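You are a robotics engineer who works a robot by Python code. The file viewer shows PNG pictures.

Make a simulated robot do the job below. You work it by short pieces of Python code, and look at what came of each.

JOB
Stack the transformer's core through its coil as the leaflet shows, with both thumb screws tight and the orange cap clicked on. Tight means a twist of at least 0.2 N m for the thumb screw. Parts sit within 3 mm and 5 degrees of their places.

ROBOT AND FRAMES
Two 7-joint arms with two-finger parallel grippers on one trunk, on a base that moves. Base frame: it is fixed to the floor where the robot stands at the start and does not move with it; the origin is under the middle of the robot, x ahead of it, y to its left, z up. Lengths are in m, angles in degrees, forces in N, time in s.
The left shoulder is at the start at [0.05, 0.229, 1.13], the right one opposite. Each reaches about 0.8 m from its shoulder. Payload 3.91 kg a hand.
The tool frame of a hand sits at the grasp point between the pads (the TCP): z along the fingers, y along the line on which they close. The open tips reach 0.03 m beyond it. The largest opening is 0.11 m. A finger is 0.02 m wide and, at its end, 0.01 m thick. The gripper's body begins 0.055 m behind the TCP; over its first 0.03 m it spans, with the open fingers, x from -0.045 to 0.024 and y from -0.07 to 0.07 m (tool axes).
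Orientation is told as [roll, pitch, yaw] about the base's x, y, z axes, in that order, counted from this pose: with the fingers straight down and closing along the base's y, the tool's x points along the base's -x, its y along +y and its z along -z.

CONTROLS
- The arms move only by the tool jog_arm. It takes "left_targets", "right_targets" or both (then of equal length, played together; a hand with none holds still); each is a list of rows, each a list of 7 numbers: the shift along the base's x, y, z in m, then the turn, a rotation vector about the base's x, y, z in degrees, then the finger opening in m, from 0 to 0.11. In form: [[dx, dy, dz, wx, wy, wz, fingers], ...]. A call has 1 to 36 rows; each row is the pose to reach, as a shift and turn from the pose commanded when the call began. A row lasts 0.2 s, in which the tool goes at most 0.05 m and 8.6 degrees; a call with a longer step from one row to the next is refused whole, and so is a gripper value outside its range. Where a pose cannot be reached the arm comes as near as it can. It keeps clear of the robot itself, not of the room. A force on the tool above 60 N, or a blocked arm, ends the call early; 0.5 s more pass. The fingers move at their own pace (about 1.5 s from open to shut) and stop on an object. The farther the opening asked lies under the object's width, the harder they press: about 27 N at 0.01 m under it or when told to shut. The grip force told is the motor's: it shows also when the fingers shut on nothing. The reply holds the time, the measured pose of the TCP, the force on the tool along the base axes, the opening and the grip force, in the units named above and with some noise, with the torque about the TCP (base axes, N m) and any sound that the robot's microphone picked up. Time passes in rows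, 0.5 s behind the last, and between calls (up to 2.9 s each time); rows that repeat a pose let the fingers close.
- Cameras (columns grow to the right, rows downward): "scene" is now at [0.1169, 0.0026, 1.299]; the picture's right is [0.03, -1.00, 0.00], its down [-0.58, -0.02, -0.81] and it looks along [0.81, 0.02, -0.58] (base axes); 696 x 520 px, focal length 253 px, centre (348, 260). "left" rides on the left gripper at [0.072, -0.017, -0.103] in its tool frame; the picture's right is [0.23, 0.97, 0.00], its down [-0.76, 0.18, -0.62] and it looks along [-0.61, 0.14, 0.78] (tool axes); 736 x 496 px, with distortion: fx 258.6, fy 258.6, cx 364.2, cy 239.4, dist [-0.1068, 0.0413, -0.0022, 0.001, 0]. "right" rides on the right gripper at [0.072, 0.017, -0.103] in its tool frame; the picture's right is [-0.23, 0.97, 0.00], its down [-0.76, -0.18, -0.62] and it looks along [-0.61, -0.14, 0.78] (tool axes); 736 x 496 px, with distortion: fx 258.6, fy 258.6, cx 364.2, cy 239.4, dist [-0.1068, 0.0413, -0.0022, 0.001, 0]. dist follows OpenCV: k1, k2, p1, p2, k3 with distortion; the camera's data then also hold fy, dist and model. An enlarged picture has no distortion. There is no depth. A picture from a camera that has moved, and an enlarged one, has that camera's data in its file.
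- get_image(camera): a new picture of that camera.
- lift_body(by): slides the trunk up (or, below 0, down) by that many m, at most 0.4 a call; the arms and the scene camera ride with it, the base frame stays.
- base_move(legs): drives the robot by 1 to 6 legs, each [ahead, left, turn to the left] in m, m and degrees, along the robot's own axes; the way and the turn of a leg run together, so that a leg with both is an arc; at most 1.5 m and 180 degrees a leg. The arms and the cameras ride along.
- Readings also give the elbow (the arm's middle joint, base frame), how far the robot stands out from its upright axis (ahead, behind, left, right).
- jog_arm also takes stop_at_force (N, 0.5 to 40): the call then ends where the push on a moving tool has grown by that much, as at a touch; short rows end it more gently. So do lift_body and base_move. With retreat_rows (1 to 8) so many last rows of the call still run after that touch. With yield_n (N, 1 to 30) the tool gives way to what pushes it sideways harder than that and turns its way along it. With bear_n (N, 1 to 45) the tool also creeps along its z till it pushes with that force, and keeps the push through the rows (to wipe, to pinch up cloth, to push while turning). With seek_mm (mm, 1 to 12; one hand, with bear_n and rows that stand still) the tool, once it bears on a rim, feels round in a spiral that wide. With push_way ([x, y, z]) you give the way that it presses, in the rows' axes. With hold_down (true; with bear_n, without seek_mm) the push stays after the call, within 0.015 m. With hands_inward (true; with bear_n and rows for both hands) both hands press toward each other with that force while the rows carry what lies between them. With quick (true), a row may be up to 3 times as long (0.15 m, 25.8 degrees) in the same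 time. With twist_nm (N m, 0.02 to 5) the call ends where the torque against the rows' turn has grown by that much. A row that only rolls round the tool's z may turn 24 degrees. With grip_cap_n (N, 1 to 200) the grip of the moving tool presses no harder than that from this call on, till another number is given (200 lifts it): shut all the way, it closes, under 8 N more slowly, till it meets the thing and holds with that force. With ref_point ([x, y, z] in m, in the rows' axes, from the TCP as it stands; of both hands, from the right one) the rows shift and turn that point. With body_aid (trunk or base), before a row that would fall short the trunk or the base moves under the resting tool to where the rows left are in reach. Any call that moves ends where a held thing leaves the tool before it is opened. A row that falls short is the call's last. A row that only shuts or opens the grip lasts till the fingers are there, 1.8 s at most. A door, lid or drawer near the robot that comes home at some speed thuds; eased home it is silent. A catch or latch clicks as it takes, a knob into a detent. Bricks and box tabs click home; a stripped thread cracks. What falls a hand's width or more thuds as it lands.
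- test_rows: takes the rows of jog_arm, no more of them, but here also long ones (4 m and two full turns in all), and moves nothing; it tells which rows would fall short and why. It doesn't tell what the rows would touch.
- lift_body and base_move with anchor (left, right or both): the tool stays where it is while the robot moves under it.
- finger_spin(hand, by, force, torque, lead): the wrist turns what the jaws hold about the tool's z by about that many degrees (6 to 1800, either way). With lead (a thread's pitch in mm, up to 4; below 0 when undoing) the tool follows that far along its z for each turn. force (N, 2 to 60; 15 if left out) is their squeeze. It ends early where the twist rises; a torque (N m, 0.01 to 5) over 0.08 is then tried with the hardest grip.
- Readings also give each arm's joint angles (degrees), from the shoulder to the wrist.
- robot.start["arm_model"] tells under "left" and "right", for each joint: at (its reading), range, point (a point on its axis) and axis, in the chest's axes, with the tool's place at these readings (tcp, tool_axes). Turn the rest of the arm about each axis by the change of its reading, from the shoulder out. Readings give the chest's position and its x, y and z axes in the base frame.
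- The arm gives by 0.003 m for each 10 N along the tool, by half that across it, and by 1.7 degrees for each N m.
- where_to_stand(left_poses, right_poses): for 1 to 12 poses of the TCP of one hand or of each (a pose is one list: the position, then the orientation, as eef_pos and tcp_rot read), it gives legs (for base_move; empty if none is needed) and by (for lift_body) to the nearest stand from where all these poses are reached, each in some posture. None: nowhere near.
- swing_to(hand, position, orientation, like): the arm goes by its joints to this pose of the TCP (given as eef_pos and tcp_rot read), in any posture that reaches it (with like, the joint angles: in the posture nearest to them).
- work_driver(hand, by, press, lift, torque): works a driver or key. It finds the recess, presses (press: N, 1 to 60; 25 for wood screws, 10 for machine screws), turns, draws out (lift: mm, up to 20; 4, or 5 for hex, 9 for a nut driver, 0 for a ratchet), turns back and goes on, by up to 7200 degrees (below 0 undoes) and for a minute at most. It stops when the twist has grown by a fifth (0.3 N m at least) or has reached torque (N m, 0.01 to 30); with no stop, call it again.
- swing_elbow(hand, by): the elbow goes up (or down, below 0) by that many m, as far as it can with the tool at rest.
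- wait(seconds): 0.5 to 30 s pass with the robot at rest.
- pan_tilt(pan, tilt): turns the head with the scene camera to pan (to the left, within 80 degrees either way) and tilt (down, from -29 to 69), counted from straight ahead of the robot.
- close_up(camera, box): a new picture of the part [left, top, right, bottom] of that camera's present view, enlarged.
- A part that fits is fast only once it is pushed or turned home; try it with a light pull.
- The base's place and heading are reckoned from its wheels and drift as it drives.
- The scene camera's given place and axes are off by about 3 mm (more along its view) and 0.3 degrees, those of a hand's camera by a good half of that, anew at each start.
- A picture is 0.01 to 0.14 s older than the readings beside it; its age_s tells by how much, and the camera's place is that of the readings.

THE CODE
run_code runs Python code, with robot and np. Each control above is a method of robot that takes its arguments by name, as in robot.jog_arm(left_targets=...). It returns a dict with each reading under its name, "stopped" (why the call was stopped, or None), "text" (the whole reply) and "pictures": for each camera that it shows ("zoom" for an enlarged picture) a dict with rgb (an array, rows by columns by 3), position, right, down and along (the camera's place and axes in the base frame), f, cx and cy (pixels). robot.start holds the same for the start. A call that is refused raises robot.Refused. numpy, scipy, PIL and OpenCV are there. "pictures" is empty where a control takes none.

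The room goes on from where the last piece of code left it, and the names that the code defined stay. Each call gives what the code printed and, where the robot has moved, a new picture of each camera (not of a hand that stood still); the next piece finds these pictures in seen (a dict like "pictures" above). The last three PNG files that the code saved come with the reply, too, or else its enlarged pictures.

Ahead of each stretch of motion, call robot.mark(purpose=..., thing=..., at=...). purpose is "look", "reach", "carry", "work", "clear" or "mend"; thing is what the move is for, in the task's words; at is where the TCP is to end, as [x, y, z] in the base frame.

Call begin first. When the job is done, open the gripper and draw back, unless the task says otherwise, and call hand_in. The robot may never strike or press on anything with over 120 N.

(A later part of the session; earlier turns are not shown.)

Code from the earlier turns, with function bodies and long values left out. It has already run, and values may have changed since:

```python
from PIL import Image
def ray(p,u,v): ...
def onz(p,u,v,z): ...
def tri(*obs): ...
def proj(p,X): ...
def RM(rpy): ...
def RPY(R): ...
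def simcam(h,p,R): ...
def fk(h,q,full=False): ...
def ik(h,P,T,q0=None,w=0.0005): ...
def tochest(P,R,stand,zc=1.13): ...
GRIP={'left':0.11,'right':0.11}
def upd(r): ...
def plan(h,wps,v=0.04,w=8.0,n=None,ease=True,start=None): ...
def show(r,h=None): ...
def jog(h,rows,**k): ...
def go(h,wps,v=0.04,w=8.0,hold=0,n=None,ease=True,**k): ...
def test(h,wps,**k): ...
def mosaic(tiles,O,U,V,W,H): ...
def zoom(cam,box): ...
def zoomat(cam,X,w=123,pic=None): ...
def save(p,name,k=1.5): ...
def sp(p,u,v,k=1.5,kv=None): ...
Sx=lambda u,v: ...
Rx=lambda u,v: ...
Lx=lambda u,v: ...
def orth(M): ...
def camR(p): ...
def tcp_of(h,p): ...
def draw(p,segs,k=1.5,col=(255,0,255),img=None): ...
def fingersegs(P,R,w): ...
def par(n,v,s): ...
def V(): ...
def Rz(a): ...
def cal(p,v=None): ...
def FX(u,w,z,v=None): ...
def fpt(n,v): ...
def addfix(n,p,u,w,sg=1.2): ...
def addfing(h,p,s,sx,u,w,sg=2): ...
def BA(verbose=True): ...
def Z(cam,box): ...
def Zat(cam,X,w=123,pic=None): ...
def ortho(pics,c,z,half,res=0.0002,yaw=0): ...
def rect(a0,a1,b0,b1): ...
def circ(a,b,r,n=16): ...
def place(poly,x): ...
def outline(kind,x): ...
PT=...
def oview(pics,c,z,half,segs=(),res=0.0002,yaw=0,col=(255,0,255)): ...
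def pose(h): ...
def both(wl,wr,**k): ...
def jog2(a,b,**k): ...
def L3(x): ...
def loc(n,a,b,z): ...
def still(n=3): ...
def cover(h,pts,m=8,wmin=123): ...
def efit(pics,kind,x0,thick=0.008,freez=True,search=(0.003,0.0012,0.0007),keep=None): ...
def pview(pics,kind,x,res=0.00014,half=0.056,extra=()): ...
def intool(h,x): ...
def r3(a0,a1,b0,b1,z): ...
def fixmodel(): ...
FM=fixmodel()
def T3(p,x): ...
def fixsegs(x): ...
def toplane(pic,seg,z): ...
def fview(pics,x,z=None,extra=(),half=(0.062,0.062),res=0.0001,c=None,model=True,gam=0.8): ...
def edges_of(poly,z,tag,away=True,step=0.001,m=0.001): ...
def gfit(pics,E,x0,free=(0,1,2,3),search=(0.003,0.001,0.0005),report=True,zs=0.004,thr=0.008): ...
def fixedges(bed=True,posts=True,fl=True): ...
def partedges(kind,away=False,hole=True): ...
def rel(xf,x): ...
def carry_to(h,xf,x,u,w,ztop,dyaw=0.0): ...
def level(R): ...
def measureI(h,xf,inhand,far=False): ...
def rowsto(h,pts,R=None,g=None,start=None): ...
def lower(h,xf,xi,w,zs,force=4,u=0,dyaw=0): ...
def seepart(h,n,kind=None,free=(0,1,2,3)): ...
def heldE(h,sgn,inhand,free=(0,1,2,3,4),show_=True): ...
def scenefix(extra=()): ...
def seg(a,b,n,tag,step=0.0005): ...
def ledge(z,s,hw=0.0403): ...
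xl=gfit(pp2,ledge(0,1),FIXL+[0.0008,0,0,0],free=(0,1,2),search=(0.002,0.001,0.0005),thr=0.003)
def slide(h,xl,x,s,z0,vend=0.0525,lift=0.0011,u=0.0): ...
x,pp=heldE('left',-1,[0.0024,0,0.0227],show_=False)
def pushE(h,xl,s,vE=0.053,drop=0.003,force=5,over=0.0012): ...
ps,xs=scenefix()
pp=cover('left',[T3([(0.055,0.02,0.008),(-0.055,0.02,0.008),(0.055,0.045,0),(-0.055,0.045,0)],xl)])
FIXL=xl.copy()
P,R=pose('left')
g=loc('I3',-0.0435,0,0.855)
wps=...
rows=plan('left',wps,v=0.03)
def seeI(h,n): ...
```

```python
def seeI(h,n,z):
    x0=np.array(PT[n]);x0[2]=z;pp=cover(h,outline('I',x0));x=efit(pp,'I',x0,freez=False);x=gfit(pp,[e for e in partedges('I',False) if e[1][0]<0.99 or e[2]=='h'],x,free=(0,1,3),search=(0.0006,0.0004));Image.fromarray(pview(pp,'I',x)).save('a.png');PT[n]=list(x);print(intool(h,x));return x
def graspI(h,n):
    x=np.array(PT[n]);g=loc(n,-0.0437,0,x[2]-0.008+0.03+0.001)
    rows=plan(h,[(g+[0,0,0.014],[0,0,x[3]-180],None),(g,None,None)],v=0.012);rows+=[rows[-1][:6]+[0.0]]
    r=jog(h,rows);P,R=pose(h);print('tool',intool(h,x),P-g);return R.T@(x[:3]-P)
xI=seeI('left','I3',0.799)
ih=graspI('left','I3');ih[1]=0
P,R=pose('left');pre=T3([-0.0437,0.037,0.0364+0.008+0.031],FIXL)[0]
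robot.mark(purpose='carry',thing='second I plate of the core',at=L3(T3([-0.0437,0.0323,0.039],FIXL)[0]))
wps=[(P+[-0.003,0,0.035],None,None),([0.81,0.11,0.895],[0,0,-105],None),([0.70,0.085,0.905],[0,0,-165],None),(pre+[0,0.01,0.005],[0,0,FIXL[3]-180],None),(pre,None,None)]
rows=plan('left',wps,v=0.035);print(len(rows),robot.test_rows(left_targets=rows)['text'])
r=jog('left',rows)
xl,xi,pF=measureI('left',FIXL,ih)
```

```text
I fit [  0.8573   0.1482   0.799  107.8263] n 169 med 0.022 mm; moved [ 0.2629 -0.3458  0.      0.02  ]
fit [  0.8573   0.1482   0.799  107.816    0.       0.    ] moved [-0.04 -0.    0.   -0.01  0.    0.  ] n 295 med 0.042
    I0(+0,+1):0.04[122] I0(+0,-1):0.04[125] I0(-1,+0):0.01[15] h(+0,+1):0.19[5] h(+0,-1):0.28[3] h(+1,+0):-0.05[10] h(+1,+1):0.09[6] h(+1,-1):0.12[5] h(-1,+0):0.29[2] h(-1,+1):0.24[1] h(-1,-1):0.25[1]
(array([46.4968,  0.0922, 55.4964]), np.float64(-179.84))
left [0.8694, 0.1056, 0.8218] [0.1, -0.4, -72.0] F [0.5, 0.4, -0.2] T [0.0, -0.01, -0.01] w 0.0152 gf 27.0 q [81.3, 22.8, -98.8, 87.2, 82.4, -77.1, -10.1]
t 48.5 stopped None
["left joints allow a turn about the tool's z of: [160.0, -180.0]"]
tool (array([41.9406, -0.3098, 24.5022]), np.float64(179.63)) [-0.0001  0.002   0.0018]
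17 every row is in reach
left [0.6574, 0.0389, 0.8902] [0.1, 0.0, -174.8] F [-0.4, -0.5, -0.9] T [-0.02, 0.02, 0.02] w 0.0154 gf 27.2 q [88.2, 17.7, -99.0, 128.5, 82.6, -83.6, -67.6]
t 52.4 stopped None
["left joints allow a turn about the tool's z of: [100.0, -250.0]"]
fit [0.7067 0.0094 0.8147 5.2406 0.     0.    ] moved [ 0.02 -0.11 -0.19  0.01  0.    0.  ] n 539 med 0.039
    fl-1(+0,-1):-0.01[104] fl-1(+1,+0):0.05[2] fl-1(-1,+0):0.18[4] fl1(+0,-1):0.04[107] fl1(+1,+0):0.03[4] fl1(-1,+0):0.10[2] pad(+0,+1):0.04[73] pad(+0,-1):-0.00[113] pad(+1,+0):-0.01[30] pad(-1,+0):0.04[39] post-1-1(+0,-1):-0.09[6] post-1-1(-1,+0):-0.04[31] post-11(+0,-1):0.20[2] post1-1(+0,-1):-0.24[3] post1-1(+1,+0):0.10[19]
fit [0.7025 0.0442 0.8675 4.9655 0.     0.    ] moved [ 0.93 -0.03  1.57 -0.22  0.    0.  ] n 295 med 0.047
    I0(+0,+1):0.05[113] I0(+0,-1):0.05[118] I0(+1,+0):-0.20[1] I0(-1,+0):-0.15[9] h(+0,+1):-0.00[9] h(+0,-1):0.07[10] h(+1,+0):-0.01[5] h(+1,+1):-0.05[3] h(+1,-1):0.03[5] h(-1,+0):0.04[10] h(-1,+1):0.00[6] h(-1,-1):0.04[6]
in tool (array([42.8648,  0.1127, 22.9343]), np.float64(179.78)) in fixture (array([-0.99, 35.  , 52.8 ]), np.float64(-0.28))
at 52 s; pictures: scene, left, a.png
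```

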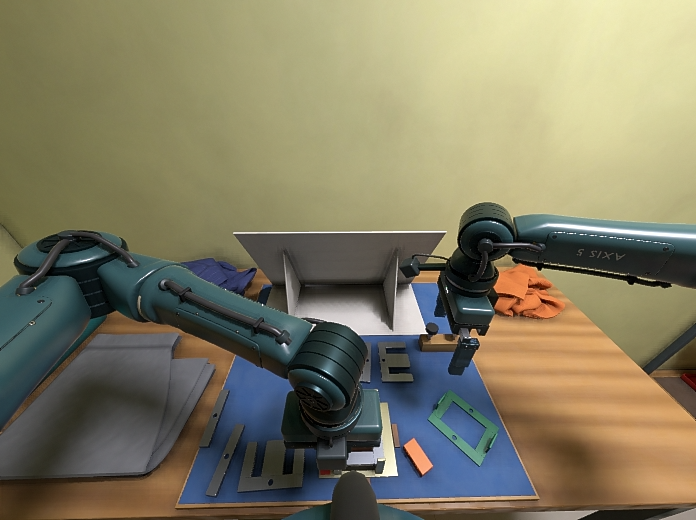

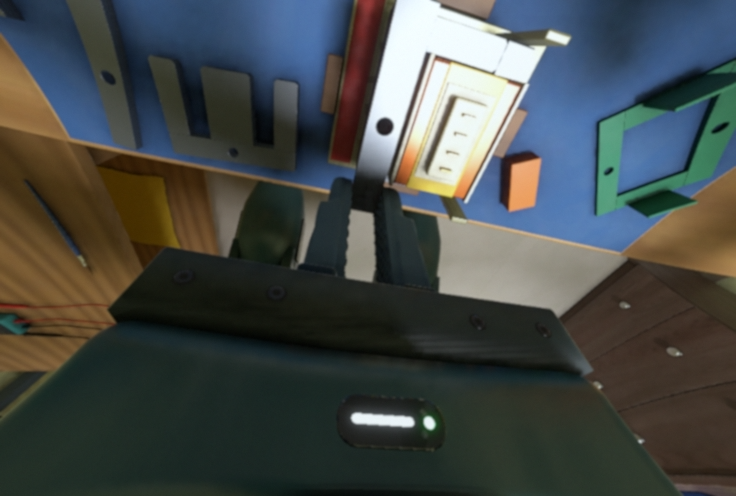

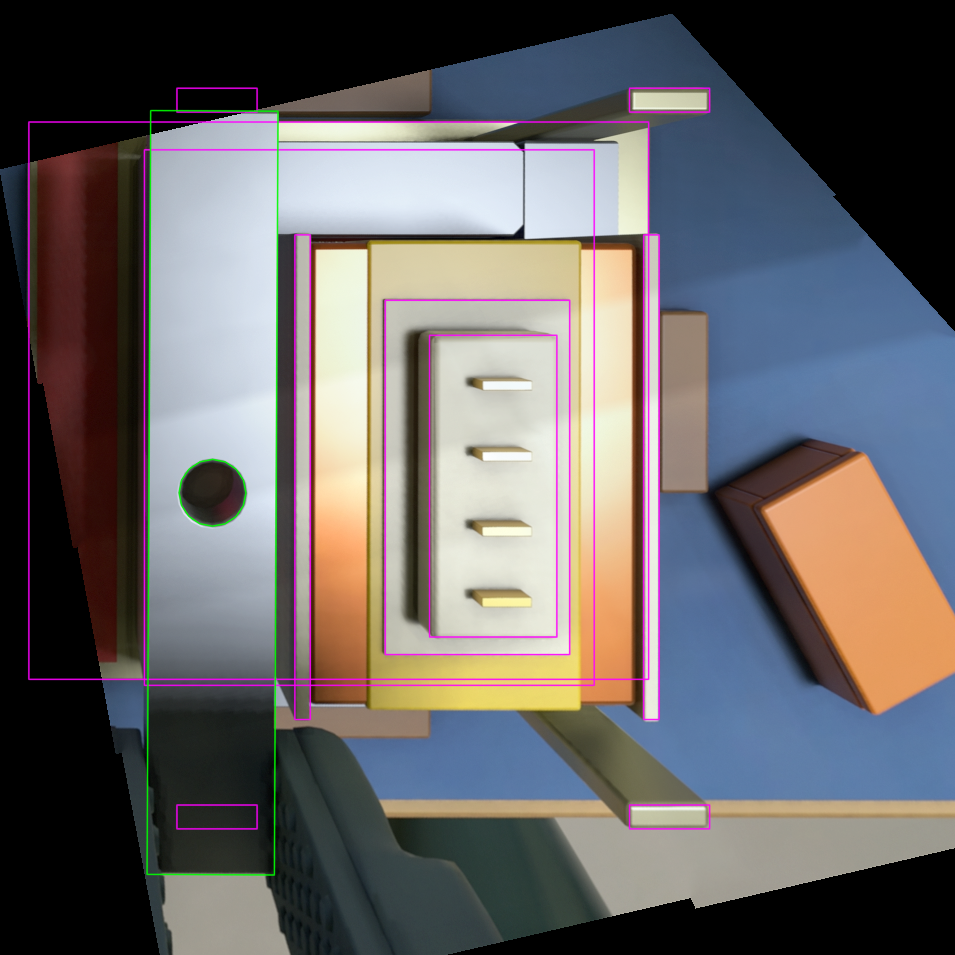

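```python
def placeI(h,xf,xi,s,z0):
    ih=intool(h,xi)[0]/1e3
    Pt,Rt=carry_to(h,xf,xi,0,s*0.0329,0.0468);go(h,[(Pt,level(Rt),None)],v=0.004)
    xf,xi,pF=measureI(h,xf,ih);e,a=rel(xf,xi)
    if abs(e[0])>0.9 or abs(abs(e[1])-32.9)>1.3 or abs(a)>0.4: print('not lowered');return xf,xi,False
    zt=z0+0.008;zs_=np.r_[0.0462,0.045,0.0435,0.042,np.linspace(0.039,zt+0.003,max(2,int(np.ceil((0.036-zt)/0.005))+1)),zt+np.array([0.002,0.001,0,-0.001,-0.002])]
    zs_=zs_[np.r_[True,np.diff(zs_)<0]]
    lower(h,xf,xi,s*0.0327,zs_)
    xf,xi,pF=measureI(h,xf,ih);return xf,xi,True
xl,xi,ok=placeI('left',xl,xi,1,0.008)
```

```text
left [0.6587, 0.0391, 0.883] [0.0, 0.0, -174.8] F [-0.3, -0.8, -1.7] T [0.0, 0.07, -0.01] w 0.0154 gf 27.6 q [87.5, 17.3, -99.8, 128.0, 81.5, -83.2, -67.6]
t 53.1 stopped None
["left joints allow a turn about the tool's z of: [100.0, -250.0]"]
fit [0.7066 0.0082 0.8134 5.3294 0.     0.    ] moved [ 0.   -0.13 -0.24  0.01  0.    0.  ] n 859 med 0.039
    fl-1(+0,-1):-0.00[189] fl-1(+1,+0):0.15[2] fl-1(-1,+0):0.21[5] fl1(+0,-1):0.04[168] fl1(+1,+0):0.04[8] fl1(-1,+0):0.12[2] pad(+0,+1):0.04[147] pad(+0,-1):-0.00[161] pad(+1,+0):-0.01[47] pad(-1,+0):0.05[63] post-1-1(+0,-1):-0.08[6] post-1-1(-1,+0):-0.07[39] post1-1(+0,-1):-0.24[3] post1-1(+1,+0):0.11[19]
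fit [0.7028 0.0416 0.8604 5.0701 0.     0.    ] moved [ 0.09  0.05  0.43 -0.2   0.    0.  ] n 362 med 0.039
    I0(+0,+1):0.04[111] I0(+0,-1):0.04[185] I0(-1,+0):-0.26[9] h(+0,+1):-0.00[10] h(+0,-1):0.07[10] h(+1,+0):0.03[5] h(+1,+1):-0.01[4] h(+1,-1):0.03[6] h(-1,+0):0.05[10] h(-1,+1):0.03[6] h(-1,-1):0.05[6]
in tool (array([42.9617,  0.0742, 22.5001]), np.float64(179.8)) in fixture (array([-0.64, 33.6 , 47.06]), np.float64(-0.26))
left [0.6591, 0.0374, 0.8536] [0.0, -0.1, -174.3] F [-0.4, -0.2, 1.0] T [0.01, 0.07, -0.03] w 0.0154 gf 27.3 q [84.1, 16.7, -104.0, 125.9, 76.1, -80.7, -67.4]
t 56.4 stopped stopped in row 14 (left hand): the force on the tool changed by as much as was asked; the commanded pose now lies on the row's line, as far along as the tool got
["left joints allow a turn about the tool's z of: [100.0, -250.0]", "stopped in row 14 (left hand): the force on the tool changed by as much as was asked; the commanded pose now lies on the row's line, as far along as the tool got"]
fit [0.7066 0.0093 0.8146 5.178  0.     0.    ] moved [-0.04 -0.24 -0.37 -0.01  0.    0.  ] n 520 med 0.037
    fl-1(+0,-1):0.01[107] fl-1(+1,+0):0.16[2] fl-1(-1,+0):0.21[2] fl1(+0,-1):0.03[108] fl1(+1,+0):-0.05[4] fl1(-1,+0):0.13[2] pad(+0,+1):0.09[97] pad(+0,-1):0.04[69] pad(+1,+0):0.00[24] pad(-1,+0):0.09[37] post-1-1(+0,-1):-0.12[3] post-1-1(-1,+0):-0.14[21] post-11(+0,-1):-0.06[3] post-11(-1,+0):-0.23[19] post1-1(+0,-1):-0.03[3] post1-1(+1,+0):0.00[19]
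fit [0.7033 0.0415 0.8312 5.5349 0.     0.    ] moved [ 0.07  0.05 -0.02 -0.16  0.    0.  ] n 248 med 0.034
    I0(+0,+1):0.01[90] I0(+0,-1):0.01[101] I0(-1,+0):-0.03[6] h(+0,+1):0.12[10] h(+0,-1):0.07[8] h(+1,+0):-0.02[10] h(+1,+1):0.23[6] h(+1,-1):0.03[6] h(-1,+0):0.05[5] h(-1,+1):0.05[3] h(-1,-1):0.09[3]
in tool (array([42.9423,  0.0749, 22.9586]), np.float64(179.84)) in fixture (array([-0.31, 32.35, 16.55]), np.float64(0.36))
at 56 s; pictures: scene, left, a.png
```

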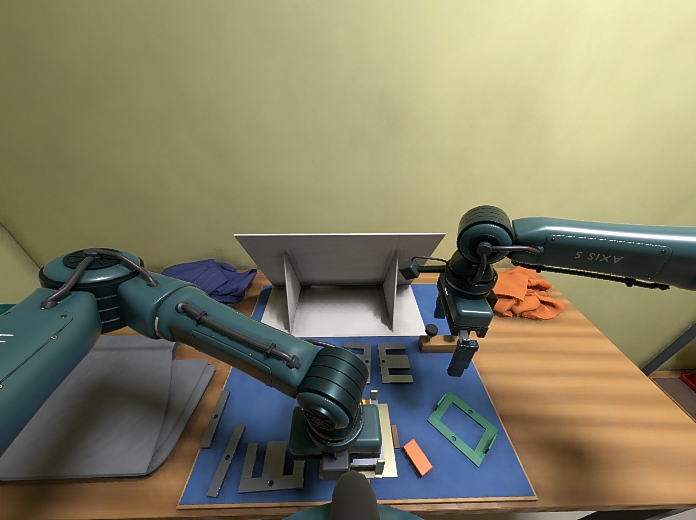

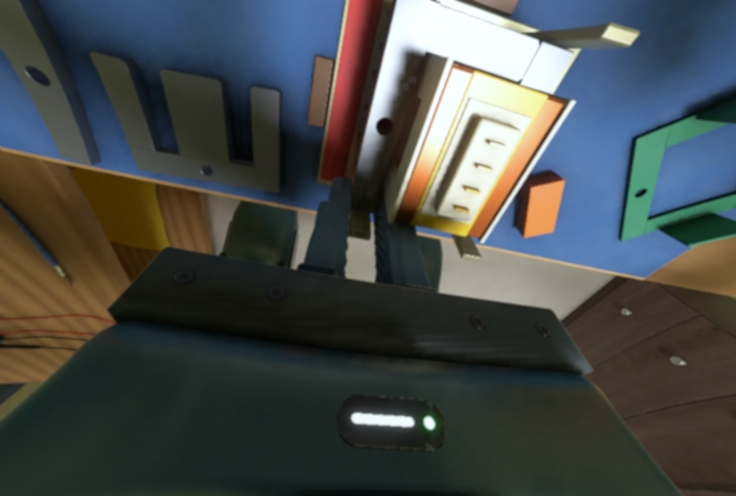

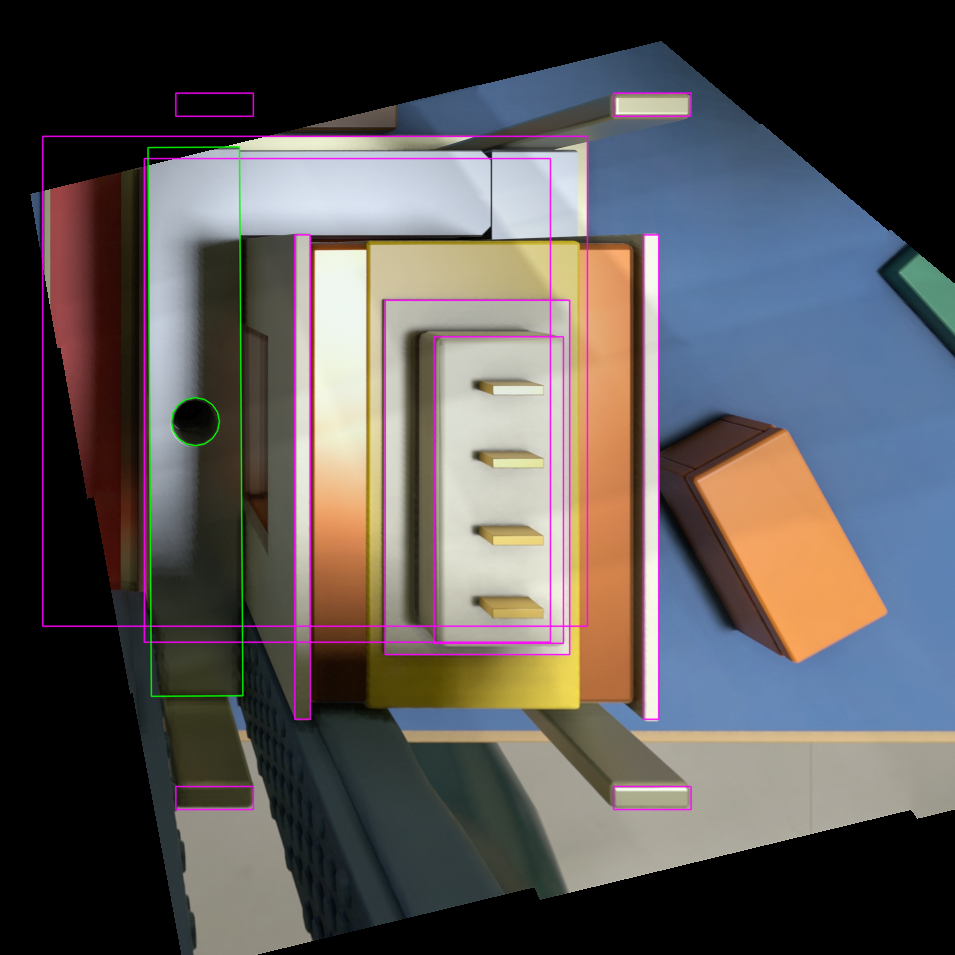

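```python
FIXL=np.array([0.7066,0.0090,0.8143,5.22])
PT['I1']=[0.659,0.221,0.799,-2.1];PT['E3']=[0.850,-0.006,0.798,88.5]
P,R=pose('left');gl=loc('I1',-0.040,0,0.865);gr=loc('E3',0.003,0,0.865)
robot.mark(purpose='clear',thing='second I plate of the core',at=L3(P+[0,0,0.045]))
rows=rowsto('left',[P],g=0.03,start=(P,R));GRIP['left']=0.03
rows+=rowsto('left',[P+[-0.0004,0,0.008],P+[-0.0008,0,0.024],P+[-0.001,0.002,0.045]],start=(P,R));jog('left',rows)
P,R=pose('left')
robot.mark(purpose='reach',thing='second E plate of the core',at=L3(loc('E3',0.003,0,0.822)))
a,b=both([(P+[-0.008,0.04,0.008],None,0.035),(gl+[0.005,-0.02,0.02],[0,0,-182],None),(gl,None,None)],[(gr+[-0.005,-0.03,0.035],[0,0,-91.5],None),(gr,None,None)],v=0.03)
print(len(a),robot.test_rows(left_targets=a,right_targets=b)['text'])
r=jog2(a,b)
pE,xE=seepart('right','E3');PT['E3']=list(xE);print(intool('right',xE))
Image.fromarray(pview(pE,'E',xE)).save('a.png')
```

```text
left [0.6589, 0.0389, 0.899] [0.0, -0.1, -174.3] F [0.2, 0.3, -0.1] T [-0.02, -0.05, 0.0] w 0.0305 gf 0.1 q [88.5, 17.7, -98.2, 128.3, 83.5, -84.0, -67.3]
t 57.9 stopped None
["left joints allow a turn about the tool's z of: [100.0, -240.0]"]
8 left hand would fall short: row 5, 6, 7, 8 (row 5: joint 4 at its end (1 is at the shoulder); short by 0.021 m and 1.0 degrees; the last pose is in reach with the trunk moved by 0.05 m; with body_aid the robot looks for a place from which the rows are in reach)
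left [0.6373, 0.1481, 0.8995] [0.0, -0.6, -178.7] F [-0.4, 0.0, -0.2] T [0.01, 0.0, 0.04] w 0.0352 gf 0.1 q [89.3, 42.8, -101.2, 143.9, 80.7, -83.4, -81.2]
right [0.8442, -0.0423, 0.9057] [-0.2, -0.1, -91.3] F [-0.8, -1.1, -0.5] T [0.01, -0.01, -0.04] w 0.1101 gf 0.0 q [92.2, 27.2, -99.5, 100.1, -89.4, 81.5, -11.9]
t 59.4 stopped None
['left hand out of reach, approached as far as the arm can: row 5 (row 5: joint 4 at its end (1 is at the shoulder); short by 0.022 m and 1.0 degrees)', "left joints allow a turn about the tool's z of: [90.0, -260.0]", "right joints allow a turn about the tool's z of: [180.0, -160.0]"]
E fit [ 0.8485 -0.003   0.7997 88.665 ] n 514 med 0.058 mm; moved [-1.5282  2.9632  1.6698  0.165 ]
fit [ 0.8485 -0.003   0.7997 88.6573  0.      0.    ] moved [ 0.   -0.   -0.02 -0.01  0.    0.  ] n 687 med 0.041
    E0(+0,+1):0.04[200] E0(+0,-1):0.04[195] E0(+1,+0):-0.04[71] E0(-1,+0):-0.03[157] h(+0,+1):0.05[10] h(+0,-1):-0.05[10] h(+1,+0):-0.00[10] h(+1,+1):0.02[6] h(+1,-1):-0.05[6] h(-1,+0):0.02[10] h(-1,+1):0.05[6] h(-1,-1):-0.04[6]
(array([ 37.261 ,   4.8513, 105.3813]), np.float64(-179.93))
at 59 s; pictures: scene, right, left, a.png
```

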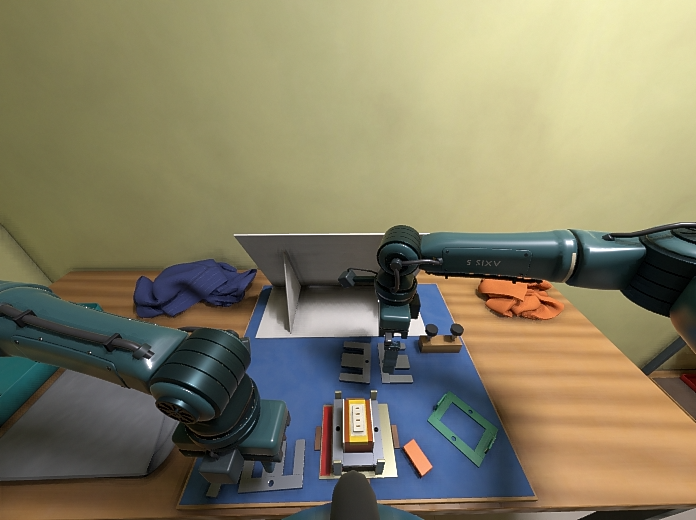

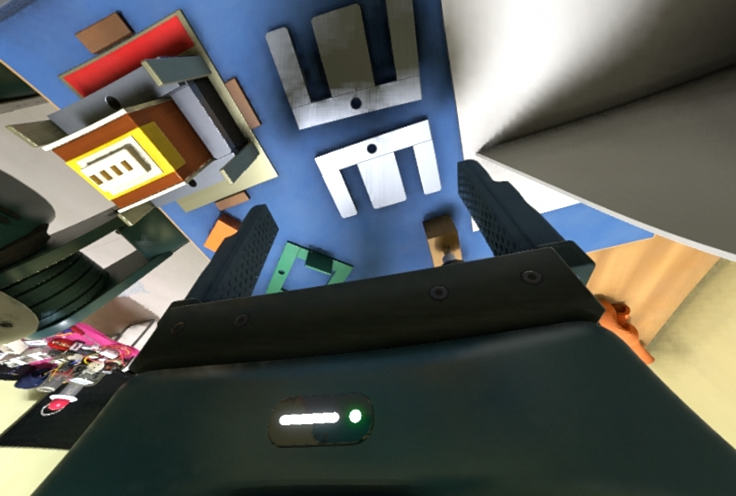

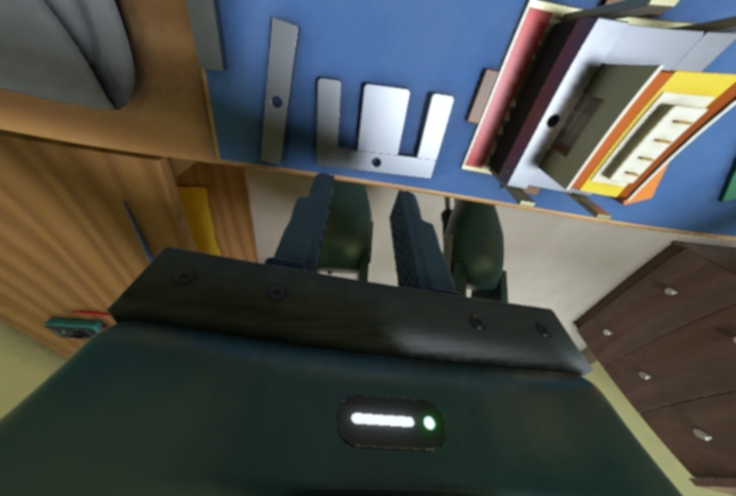

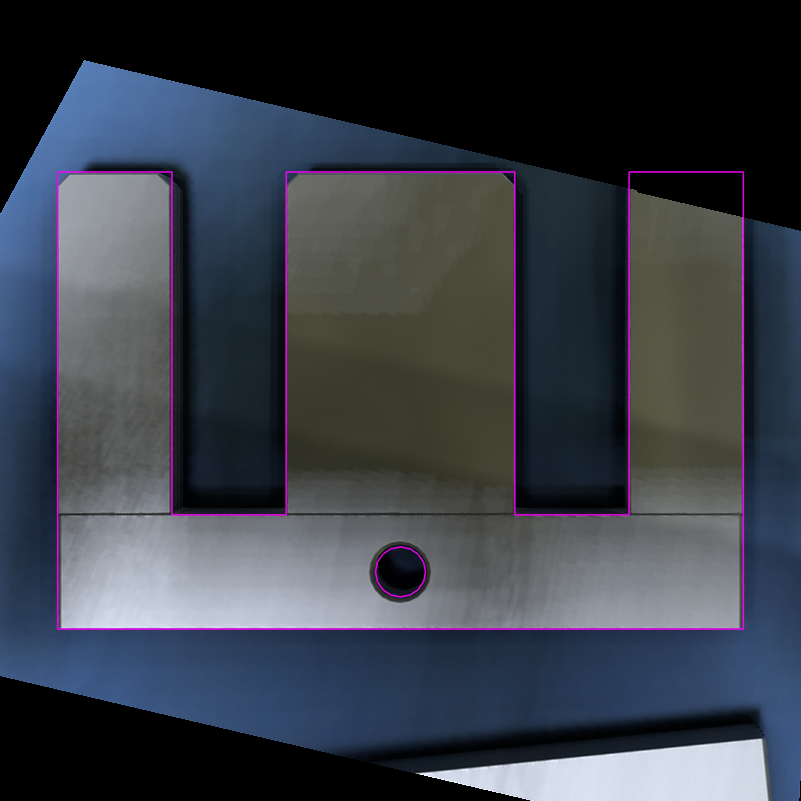

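```python
def safe(h,rows,**k):
    t=robot.test_rows(**{h+'_targets':rows})['text']
    if 'every row is in reach' not in t: raise RuntimeError(t)
    return jog(h,rows,**k)
def graspE(h,n,sgn,op=0.11):
    x=np.array(PT[n]);g=loc(n,0.003,0,x[2]-0.008+0.03+0.0009)
    rows=plan(h,[(g+[0,0,0.012],[0,0,x[3]-(180 if sgn>0 else 0)],op),(g,None,None)],v=0.011);rows+=[rows[-1][:6]+[0.0]]
    safe(h,rows)
    return heldE(h,sgn,[-0.003*sgn,0,0.0229])
g=loc('E3',0.003,0,0.85)
safe('right',plan('right',[(g+[0,-0.006,0.02],[0,0,xE[3]-180],0.104),(g,None,None)],v=0.025))
pE,xE=seepart('right','E3');PT['E3']=list(xE);print(intool('right',xE))
x,pp=graspE('right','E3',1,0.104)
```

```text
right [0.8488, -0.0027, 0.8503] [0.2, 0.0, -91.3] F [0.2, -0.2, -0.4] T [-0.03, 0.01, -0.02] w 0.1042 gf 0.0 q [86.3, 19.0, -102.1, 92.2, -94.3, 76.9, -10.5]
t 60.6 stopped None
["right joints allow a turn about the tool's z of: [180.0, -160.0]"]
E fit [ 0.8505 -0.0052  0.7982 88.7427] n 604 med 0.059 mm; moved [ 2.0629 -2.1493 -1.4064  0.0854]
fit [ 0.8505 -0.0053  0.7981 88.7125  0.      0.    ] moved [-0.04 -0.08 -0.11 -0.03  0.    0.  ] n 657 med 0.052
    E0(+0,+1):0.01[270] E0(+0,-1):0.01[208] E0(-1,+0):0.00[126] h(+0,+1):0.03[5] h(+0,-1):-0.04[10] h(+1,+0):0.04[9] h(+1,+1):0.04[3] h(+1,-1):0.00[6] h(-1,+0):0.04[10] h(-1,+1):0.05[4] h(-1,-1):0.00[6]
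(array([-4.033 ,  0.8434, 50.0281]), np.float64(-179.95))
right [0.8494, -0.0034, 0.8245] [0.2, 0.1, -91.3] F [-0.1, -0.5, 0.9] T [-0.02, -0.16, 0.02] w 0.0962 gf 27.0 q [84.3, 18.3, -104.4, 90.2, -95.9, 73.9, -11.1]
t 62.4 stopped None
["right joints allow a turn about the tool's z of: [180.0, -160.0]"]
fit [ 0.8496 -0.0036  0.8    88.8914  0.251   0.    ] moved [ 0.04  0.74 -0.54  0.18  0.25  0.  ] n 334 med 0.031
    E0(+0,+1):0.00[155] E0(+0,-1):0.00[55] E0(-1,+0):-0.00[92] h(+0,+1):0.27[5] h(+0,-1):0.01[5] h(+1,+0):-0.00[5] h(+1,+1):0.19[3] h(+1,-1):0.00[3] h(-1,+0):0.16[5] h(-1,+1):0.27[3] h(-1,-1):0.04[3]
in tool (array([-2.2555,  0.0184, 23.4423]), np.float64(-179.82)) pitch 0.25
at 62 s; pictures: scene, right, b.png
```

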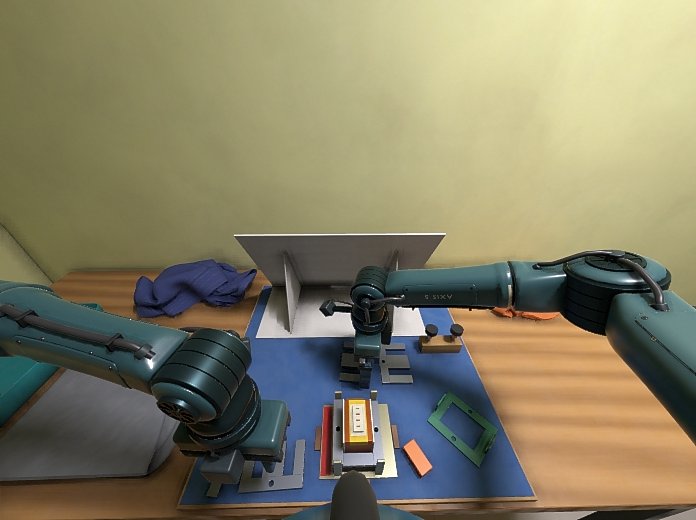

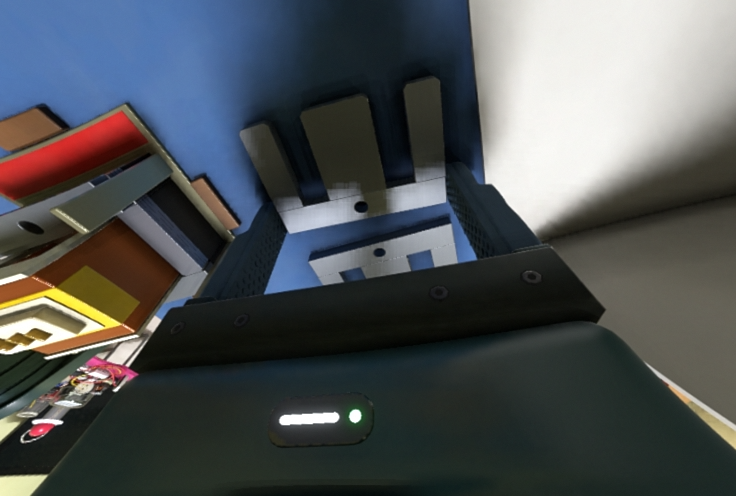

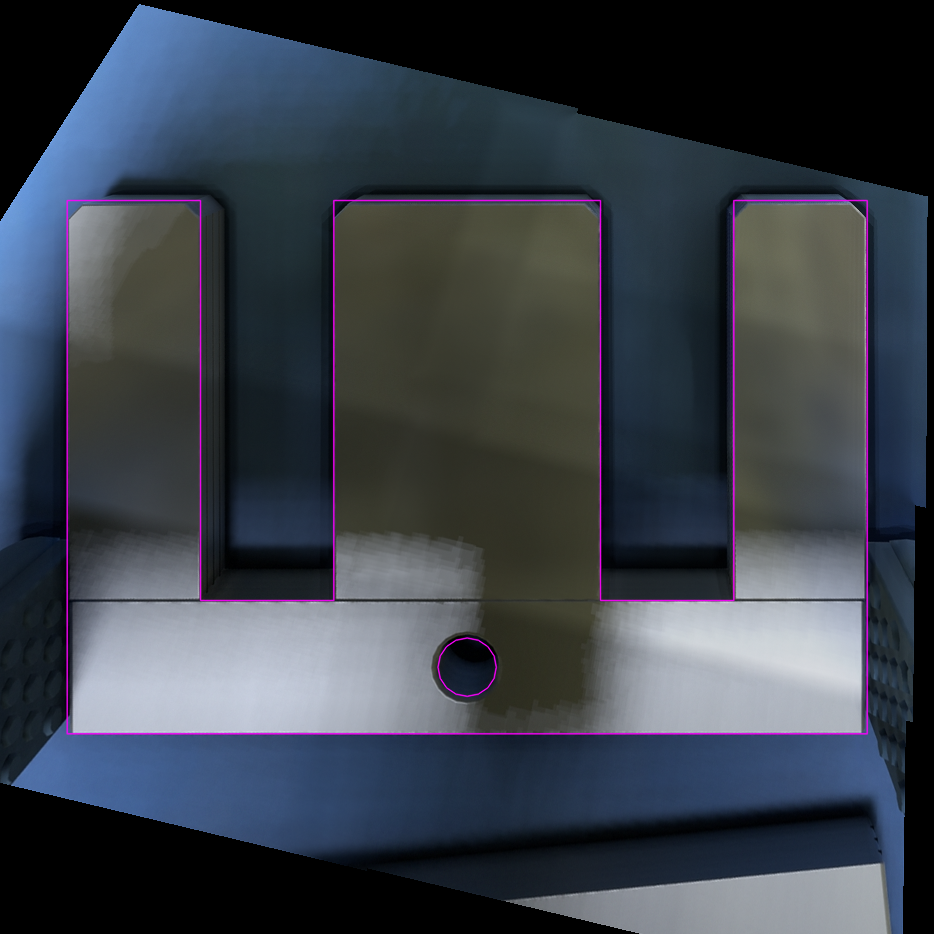

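```python
FIXR=np.array([0.7057,0.0105,0.8138,5.24])
P,R=pose('right');x[:3]=P+R@[-0.0024,0,0.0232]
Pt,Rt=carry_to('right',FIXR,x,0,-(0.045+0.056),0.016+0.004,dyaw=90);Rt=level(Rt)
robot.mark(purpose='carry',thing='second E plate of the core',at=L3(T3([0,-0.05,0.039],FIXR)[0]))
wps=[(P+[0,-0.002,0.022],None,None),([0.838,-0.06,0.86],None,None),([0.81,-0.098,0.863],Rt,None),([0.745,-0.102,0.86],None,None),(Pt,None,None)]
r=safe('right',plan('right',wps,v=0.025))
x,pp=heldE('right',1,[-0.0024,0,0.0232])
pF=cover('right',[T3(FM[k],FIXR) for k in('post1-1','post-1-1','fl-1')]+[T3(r3(-.05,.05,-.042,-.02,0.008),FIXR)])
Image.fromarray(fview(pF,FIXR,z=FIXR[2]+0.008,c=T3([0,-0.03,0],FIXR)[0],half=(0.075,0.035),res=0.0001,gam=0.7)).transpose(Image.ROTATE_90).save('a.png')
```

```text
right [0.7171, -0.0914, 0.8582] [-0.1, -0.2, -85.0] F [-0.4, 0.7, -2.4] T [-0.05, -0.02, 0.02] w 0.0962 gf 26.6 q [87.9, 38.4, -106.9, 129.4, -103.0, 77.2, 1.9]
t 65.0 stopped None
["right joints allow a turn about the tool's z of: [170.0, -170.0]"]
fit [ 0.715  -0.0918  0.8313 95.23   -0.0934  0.    ] moved [ 0.07 -0.12 -0.61  0.33 -0.09  0.  ] n 330 med 0.036
    E0(+0,+1):0.00[152] E0(+0,-1):0.04[55] E0(-1,+0):0.00[91] h(+0,+1):0.23[5] h(+0,-1):-0.10[5] h(+1,+0):0.19[5] h(+1,+1):0.23[3] h(+1,-1):-0.03[3] h(-1,+0):0.13[5] h(-1,+1):0.16[3] h(-1,-1):-0.10[3]
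in tool (array([-2.5219,  0.0645, 23.8052]), np.float64(-179.67)) pitch -0.09
at 65 s; pictures: scene, right, b.png, a.png
```

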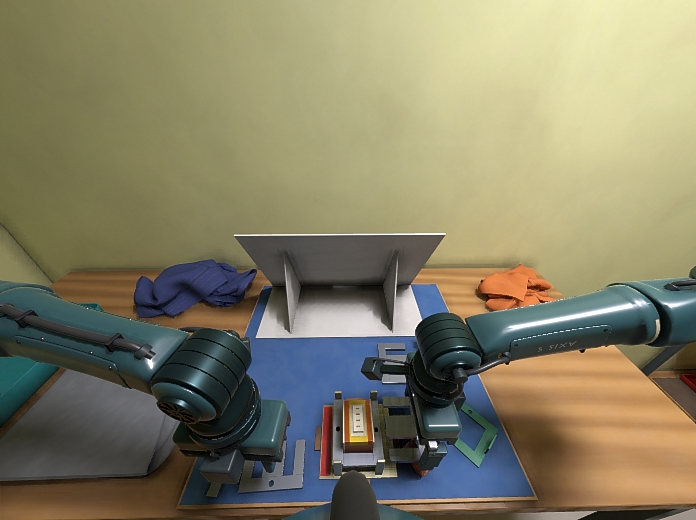

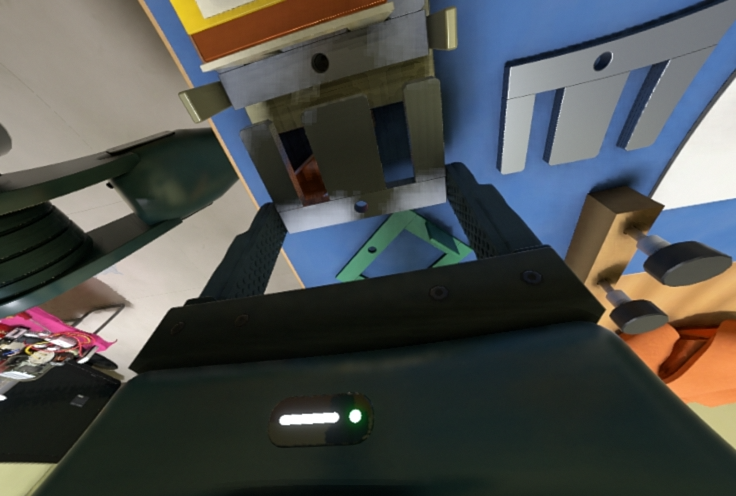

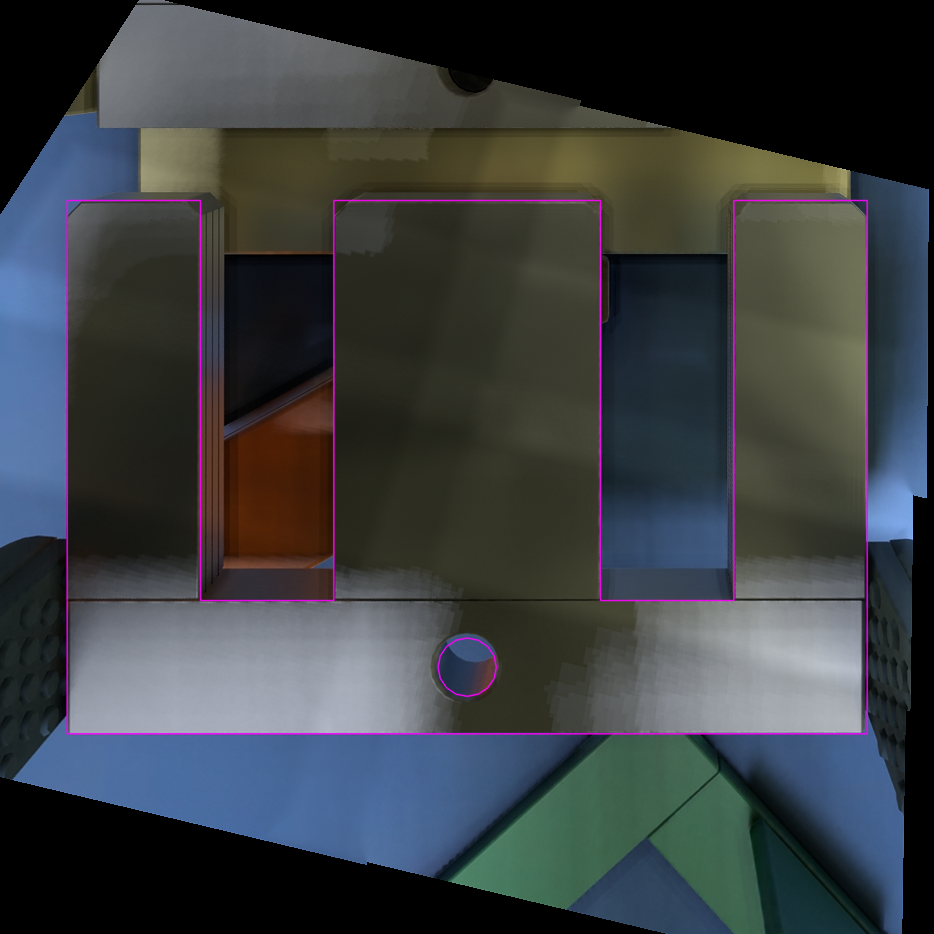

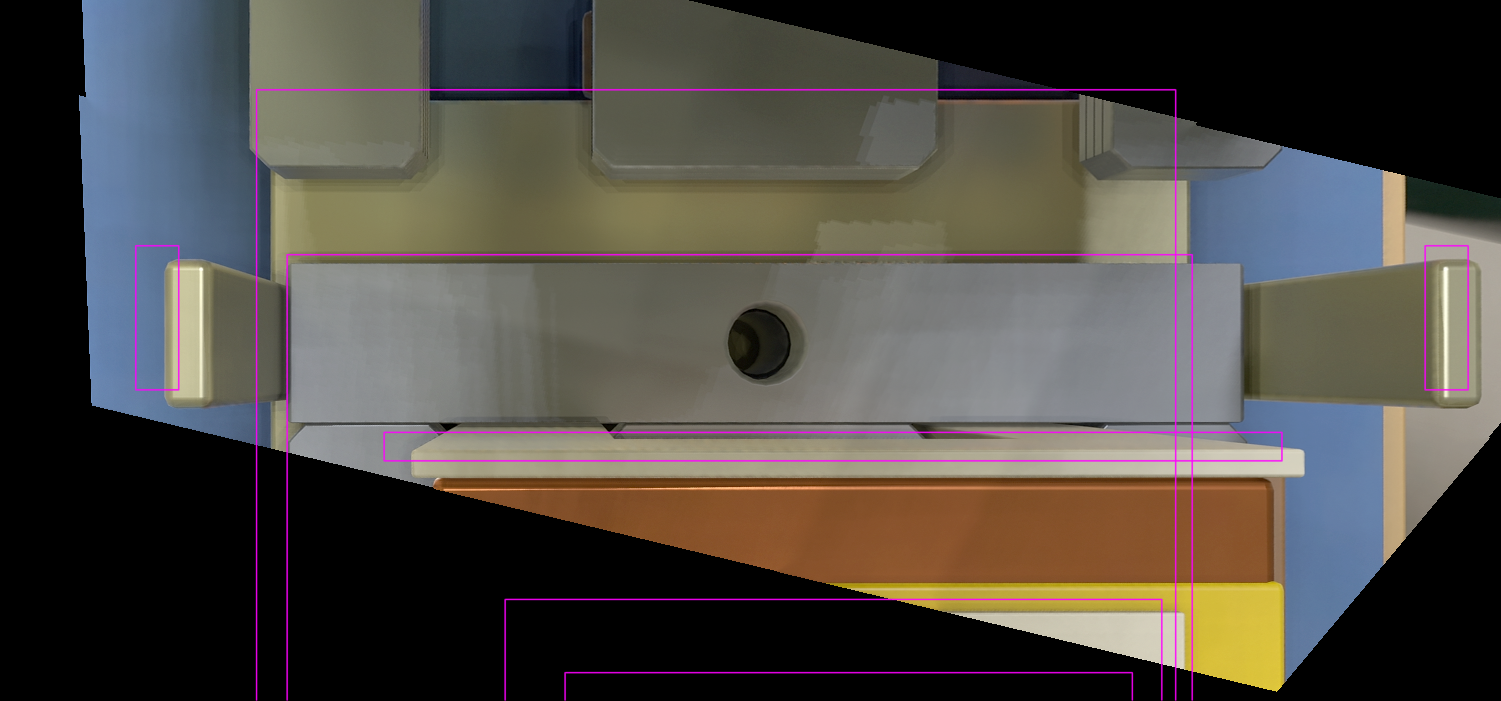

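```python
Ef=[e for e in fixedges(False) if e[2] in('post1-1','post-1-1','fl-1') or (e[2]=='pad' and e[0][1]<-0.005 and e[0][0]<0.001)]
xr=gfit(pF,Ef,T3([-0.0017,0.0012,-0.0008],FIXR)[0].tolist()+[FIXR[3]],search=(0.0008,0.0005,0.0003))
xI_=gfit(pF,[e for e in partedges('I')],np.r_[T3([0.0005,-0.032,0.008],xr)[0],xr[3]],search=(0.0008,0.0004))
print('ledge I in fixture',rel(xr,xI_),'E in fixture',rel(xr,x))
Image.fromarray(fview(pF,xr,z=xr[2]+0.008,c=T3([0,-0.03,0],xr)[0],half=(0.075,0.035),res=0.0001,gam=0.7,extra=outline('E',x[:4])+outline('I',xI_))).transpose(Image.ROTATE_90).save('a.png')
```

```text
fit [0.7036 0.0116 0.8126 5.3663 0.     0.    ] moved [-0.27  0.06 -0.44  0.13  0.    0.  ] n 174 med 0.026
    fl-1(+0,+1):0.02[102] fl-1(+1,+0):0.10[2] fl-1(-1,+0):0.18[4] pad(+0,-1):0.10[14] pad(-1,+0):0.16[2] post-1-1(+0,+1):0.08[3] post-1-1(+0,-1):0.12[3] post-1-1(-1,+0):0.00[19] post1-1(+0,+1):0.05[3] post1-1(+0,-1):-0.13[3] post1-1(+1,+0):0.02[19]
fit [ 0.707  -0.0203  0.8209  5.2477  0.      0.    ] moved [-0.15 -0.1   0.31 -0.12  0.    0.  ] n 480 med 0.025
    I0(+0,+1):0.01[182] I0(+0,-1):0.01[200] I0(+1,+0):-0.19[16] I0(-1,+0):-0.02[19] h(+0,+1):0.19[10] h(+0,-1):0.00[10] h(+1,+0):0.13[10] h(+1,+1):0.20[6] h(+1,-1):-0.01[6] h(-1,+0):0.14[9] h(-1,+1):0.20[6] h(-1,-1):0.05[6]
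ledge I in fixture (array([  0.34, -32.09,   8.31]), np.float64(-0.12)) E in fixture (array([   1.66, -103.98,   18.78]), np.float64(89.86))
at 65 s; pictures: a.png
```

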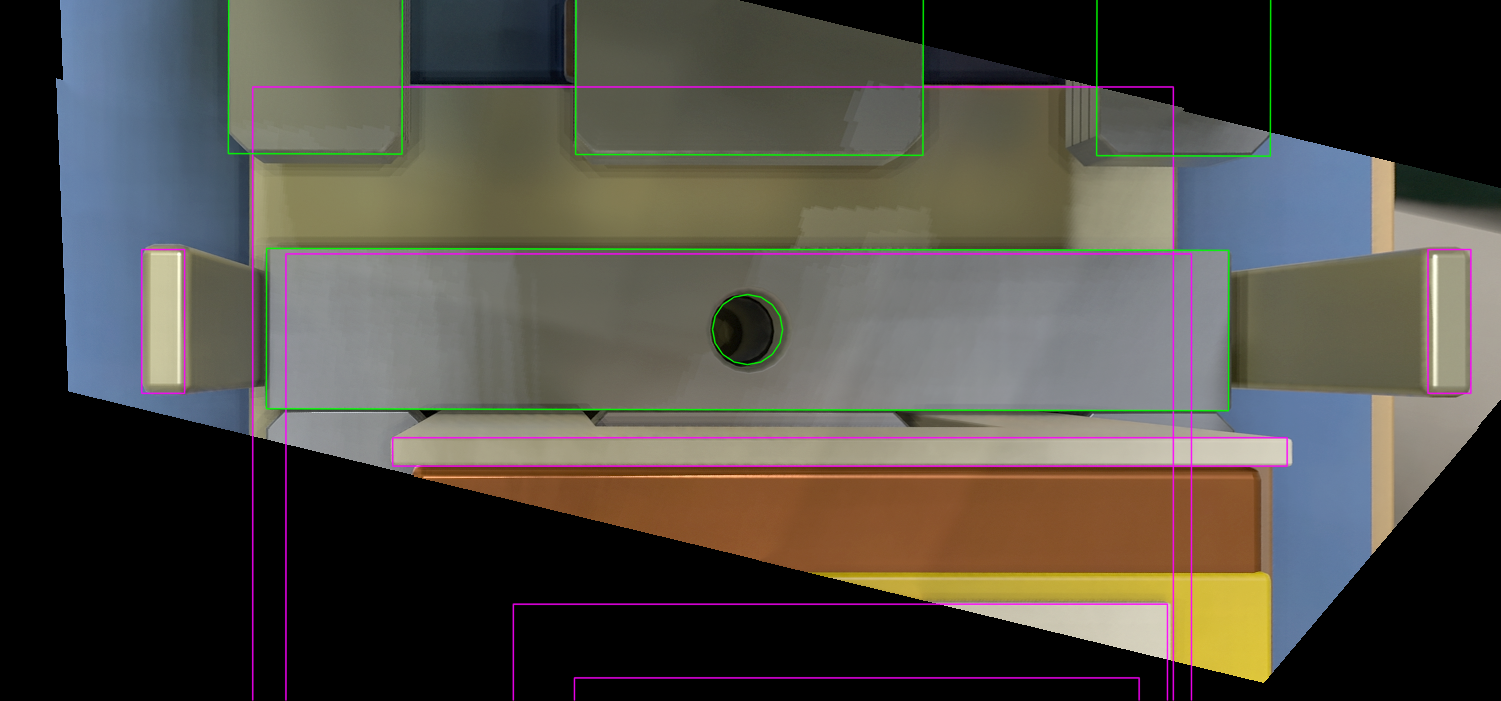

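```python
xr[3]=5.3
r=slide('right',xr,x,-1,0.0082)
def checkside(h,xf,s):
    pF=cover(h,[T3(FM[k],xf) for k in('post1%d'%s,'post-1%d'%s,'pad')]+[T3(r3(-.05,.05,s*.062,s*.02,0.016),xf)])
    E_=[e for e in fixedges(False) if e[2] in('pad','fl1','fl-1','post1%d'%s,'post-1%d'%s)]
    xf=gfit(pF,fixedges(False,False,False),xf,search=(0.003,0.001,0.0005),report=False);xf=gfit(pF,E_,xf,search=(0.0006,0.0004));return pF,xf
pF,xr2=checkside('right',xr,-1);P,R=pose('right');print('TCP',rel(xr2,np.r_[P,0]),'E',rel(xr2,np.r_[P+R@[-0.0025,0,0.0236],0]))
Image.fromarray(fview(pF,xr2,z=xr2[2]+0.016,c=T3([0,-0.02,0],xr2)[0],half=(0.075,0.05),res=0.00012,gam=0.7)).transpose(Image.ROTATE_90).save('a.png')
```

```text
right [0.709, -0.0383, 0.8557] [0.1, -0.1, -85.0] F [-1.3, -2.3, 1.9] T [0.02, -0.15, -0.04] w 0.0962 gf 27.0 q [87.2, 27.3, -105.6, 124.9, -102.0, 77.8, 8.4]
t 68.7 stopped None
["right joints allow a turn about the tool's z of: [180.0, -180.0]"]
fit [0.704  0.011  0.8136 5.3398 0.     0.    ] moved [-0.05 -0.09 -0.34  0.09  0.    0.  ] n 646 med 0.059
    fl-1(+0,-1):-0.04[205] fl-1(+1,+0):0.11[4] fl-1(-1,+0):0.16[2] fl1(+0,+1):-0.04[12] fl1(+0,-1):0.13[21] pad(+0,+1):0.07[82] pad(+0,-1):0.05[144] pad(+1,+0):0.05[70] pad(-1,+0):0.06[41] post-1-1(+0,-1):0.20[3] post-1-1(-1,+0):-0.20[19] post1-1(+0,-1):0.02[6] post1-1(+1,+0):-0.08[37]
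TCP (array([ -0.2 , -48.67,  40.65]), np.float64(-5.34)) E (array([ -0.16, -51.18,  17.05]), np.float64(-5.34))
at 69 s; pictures: scene, right, a.png
```

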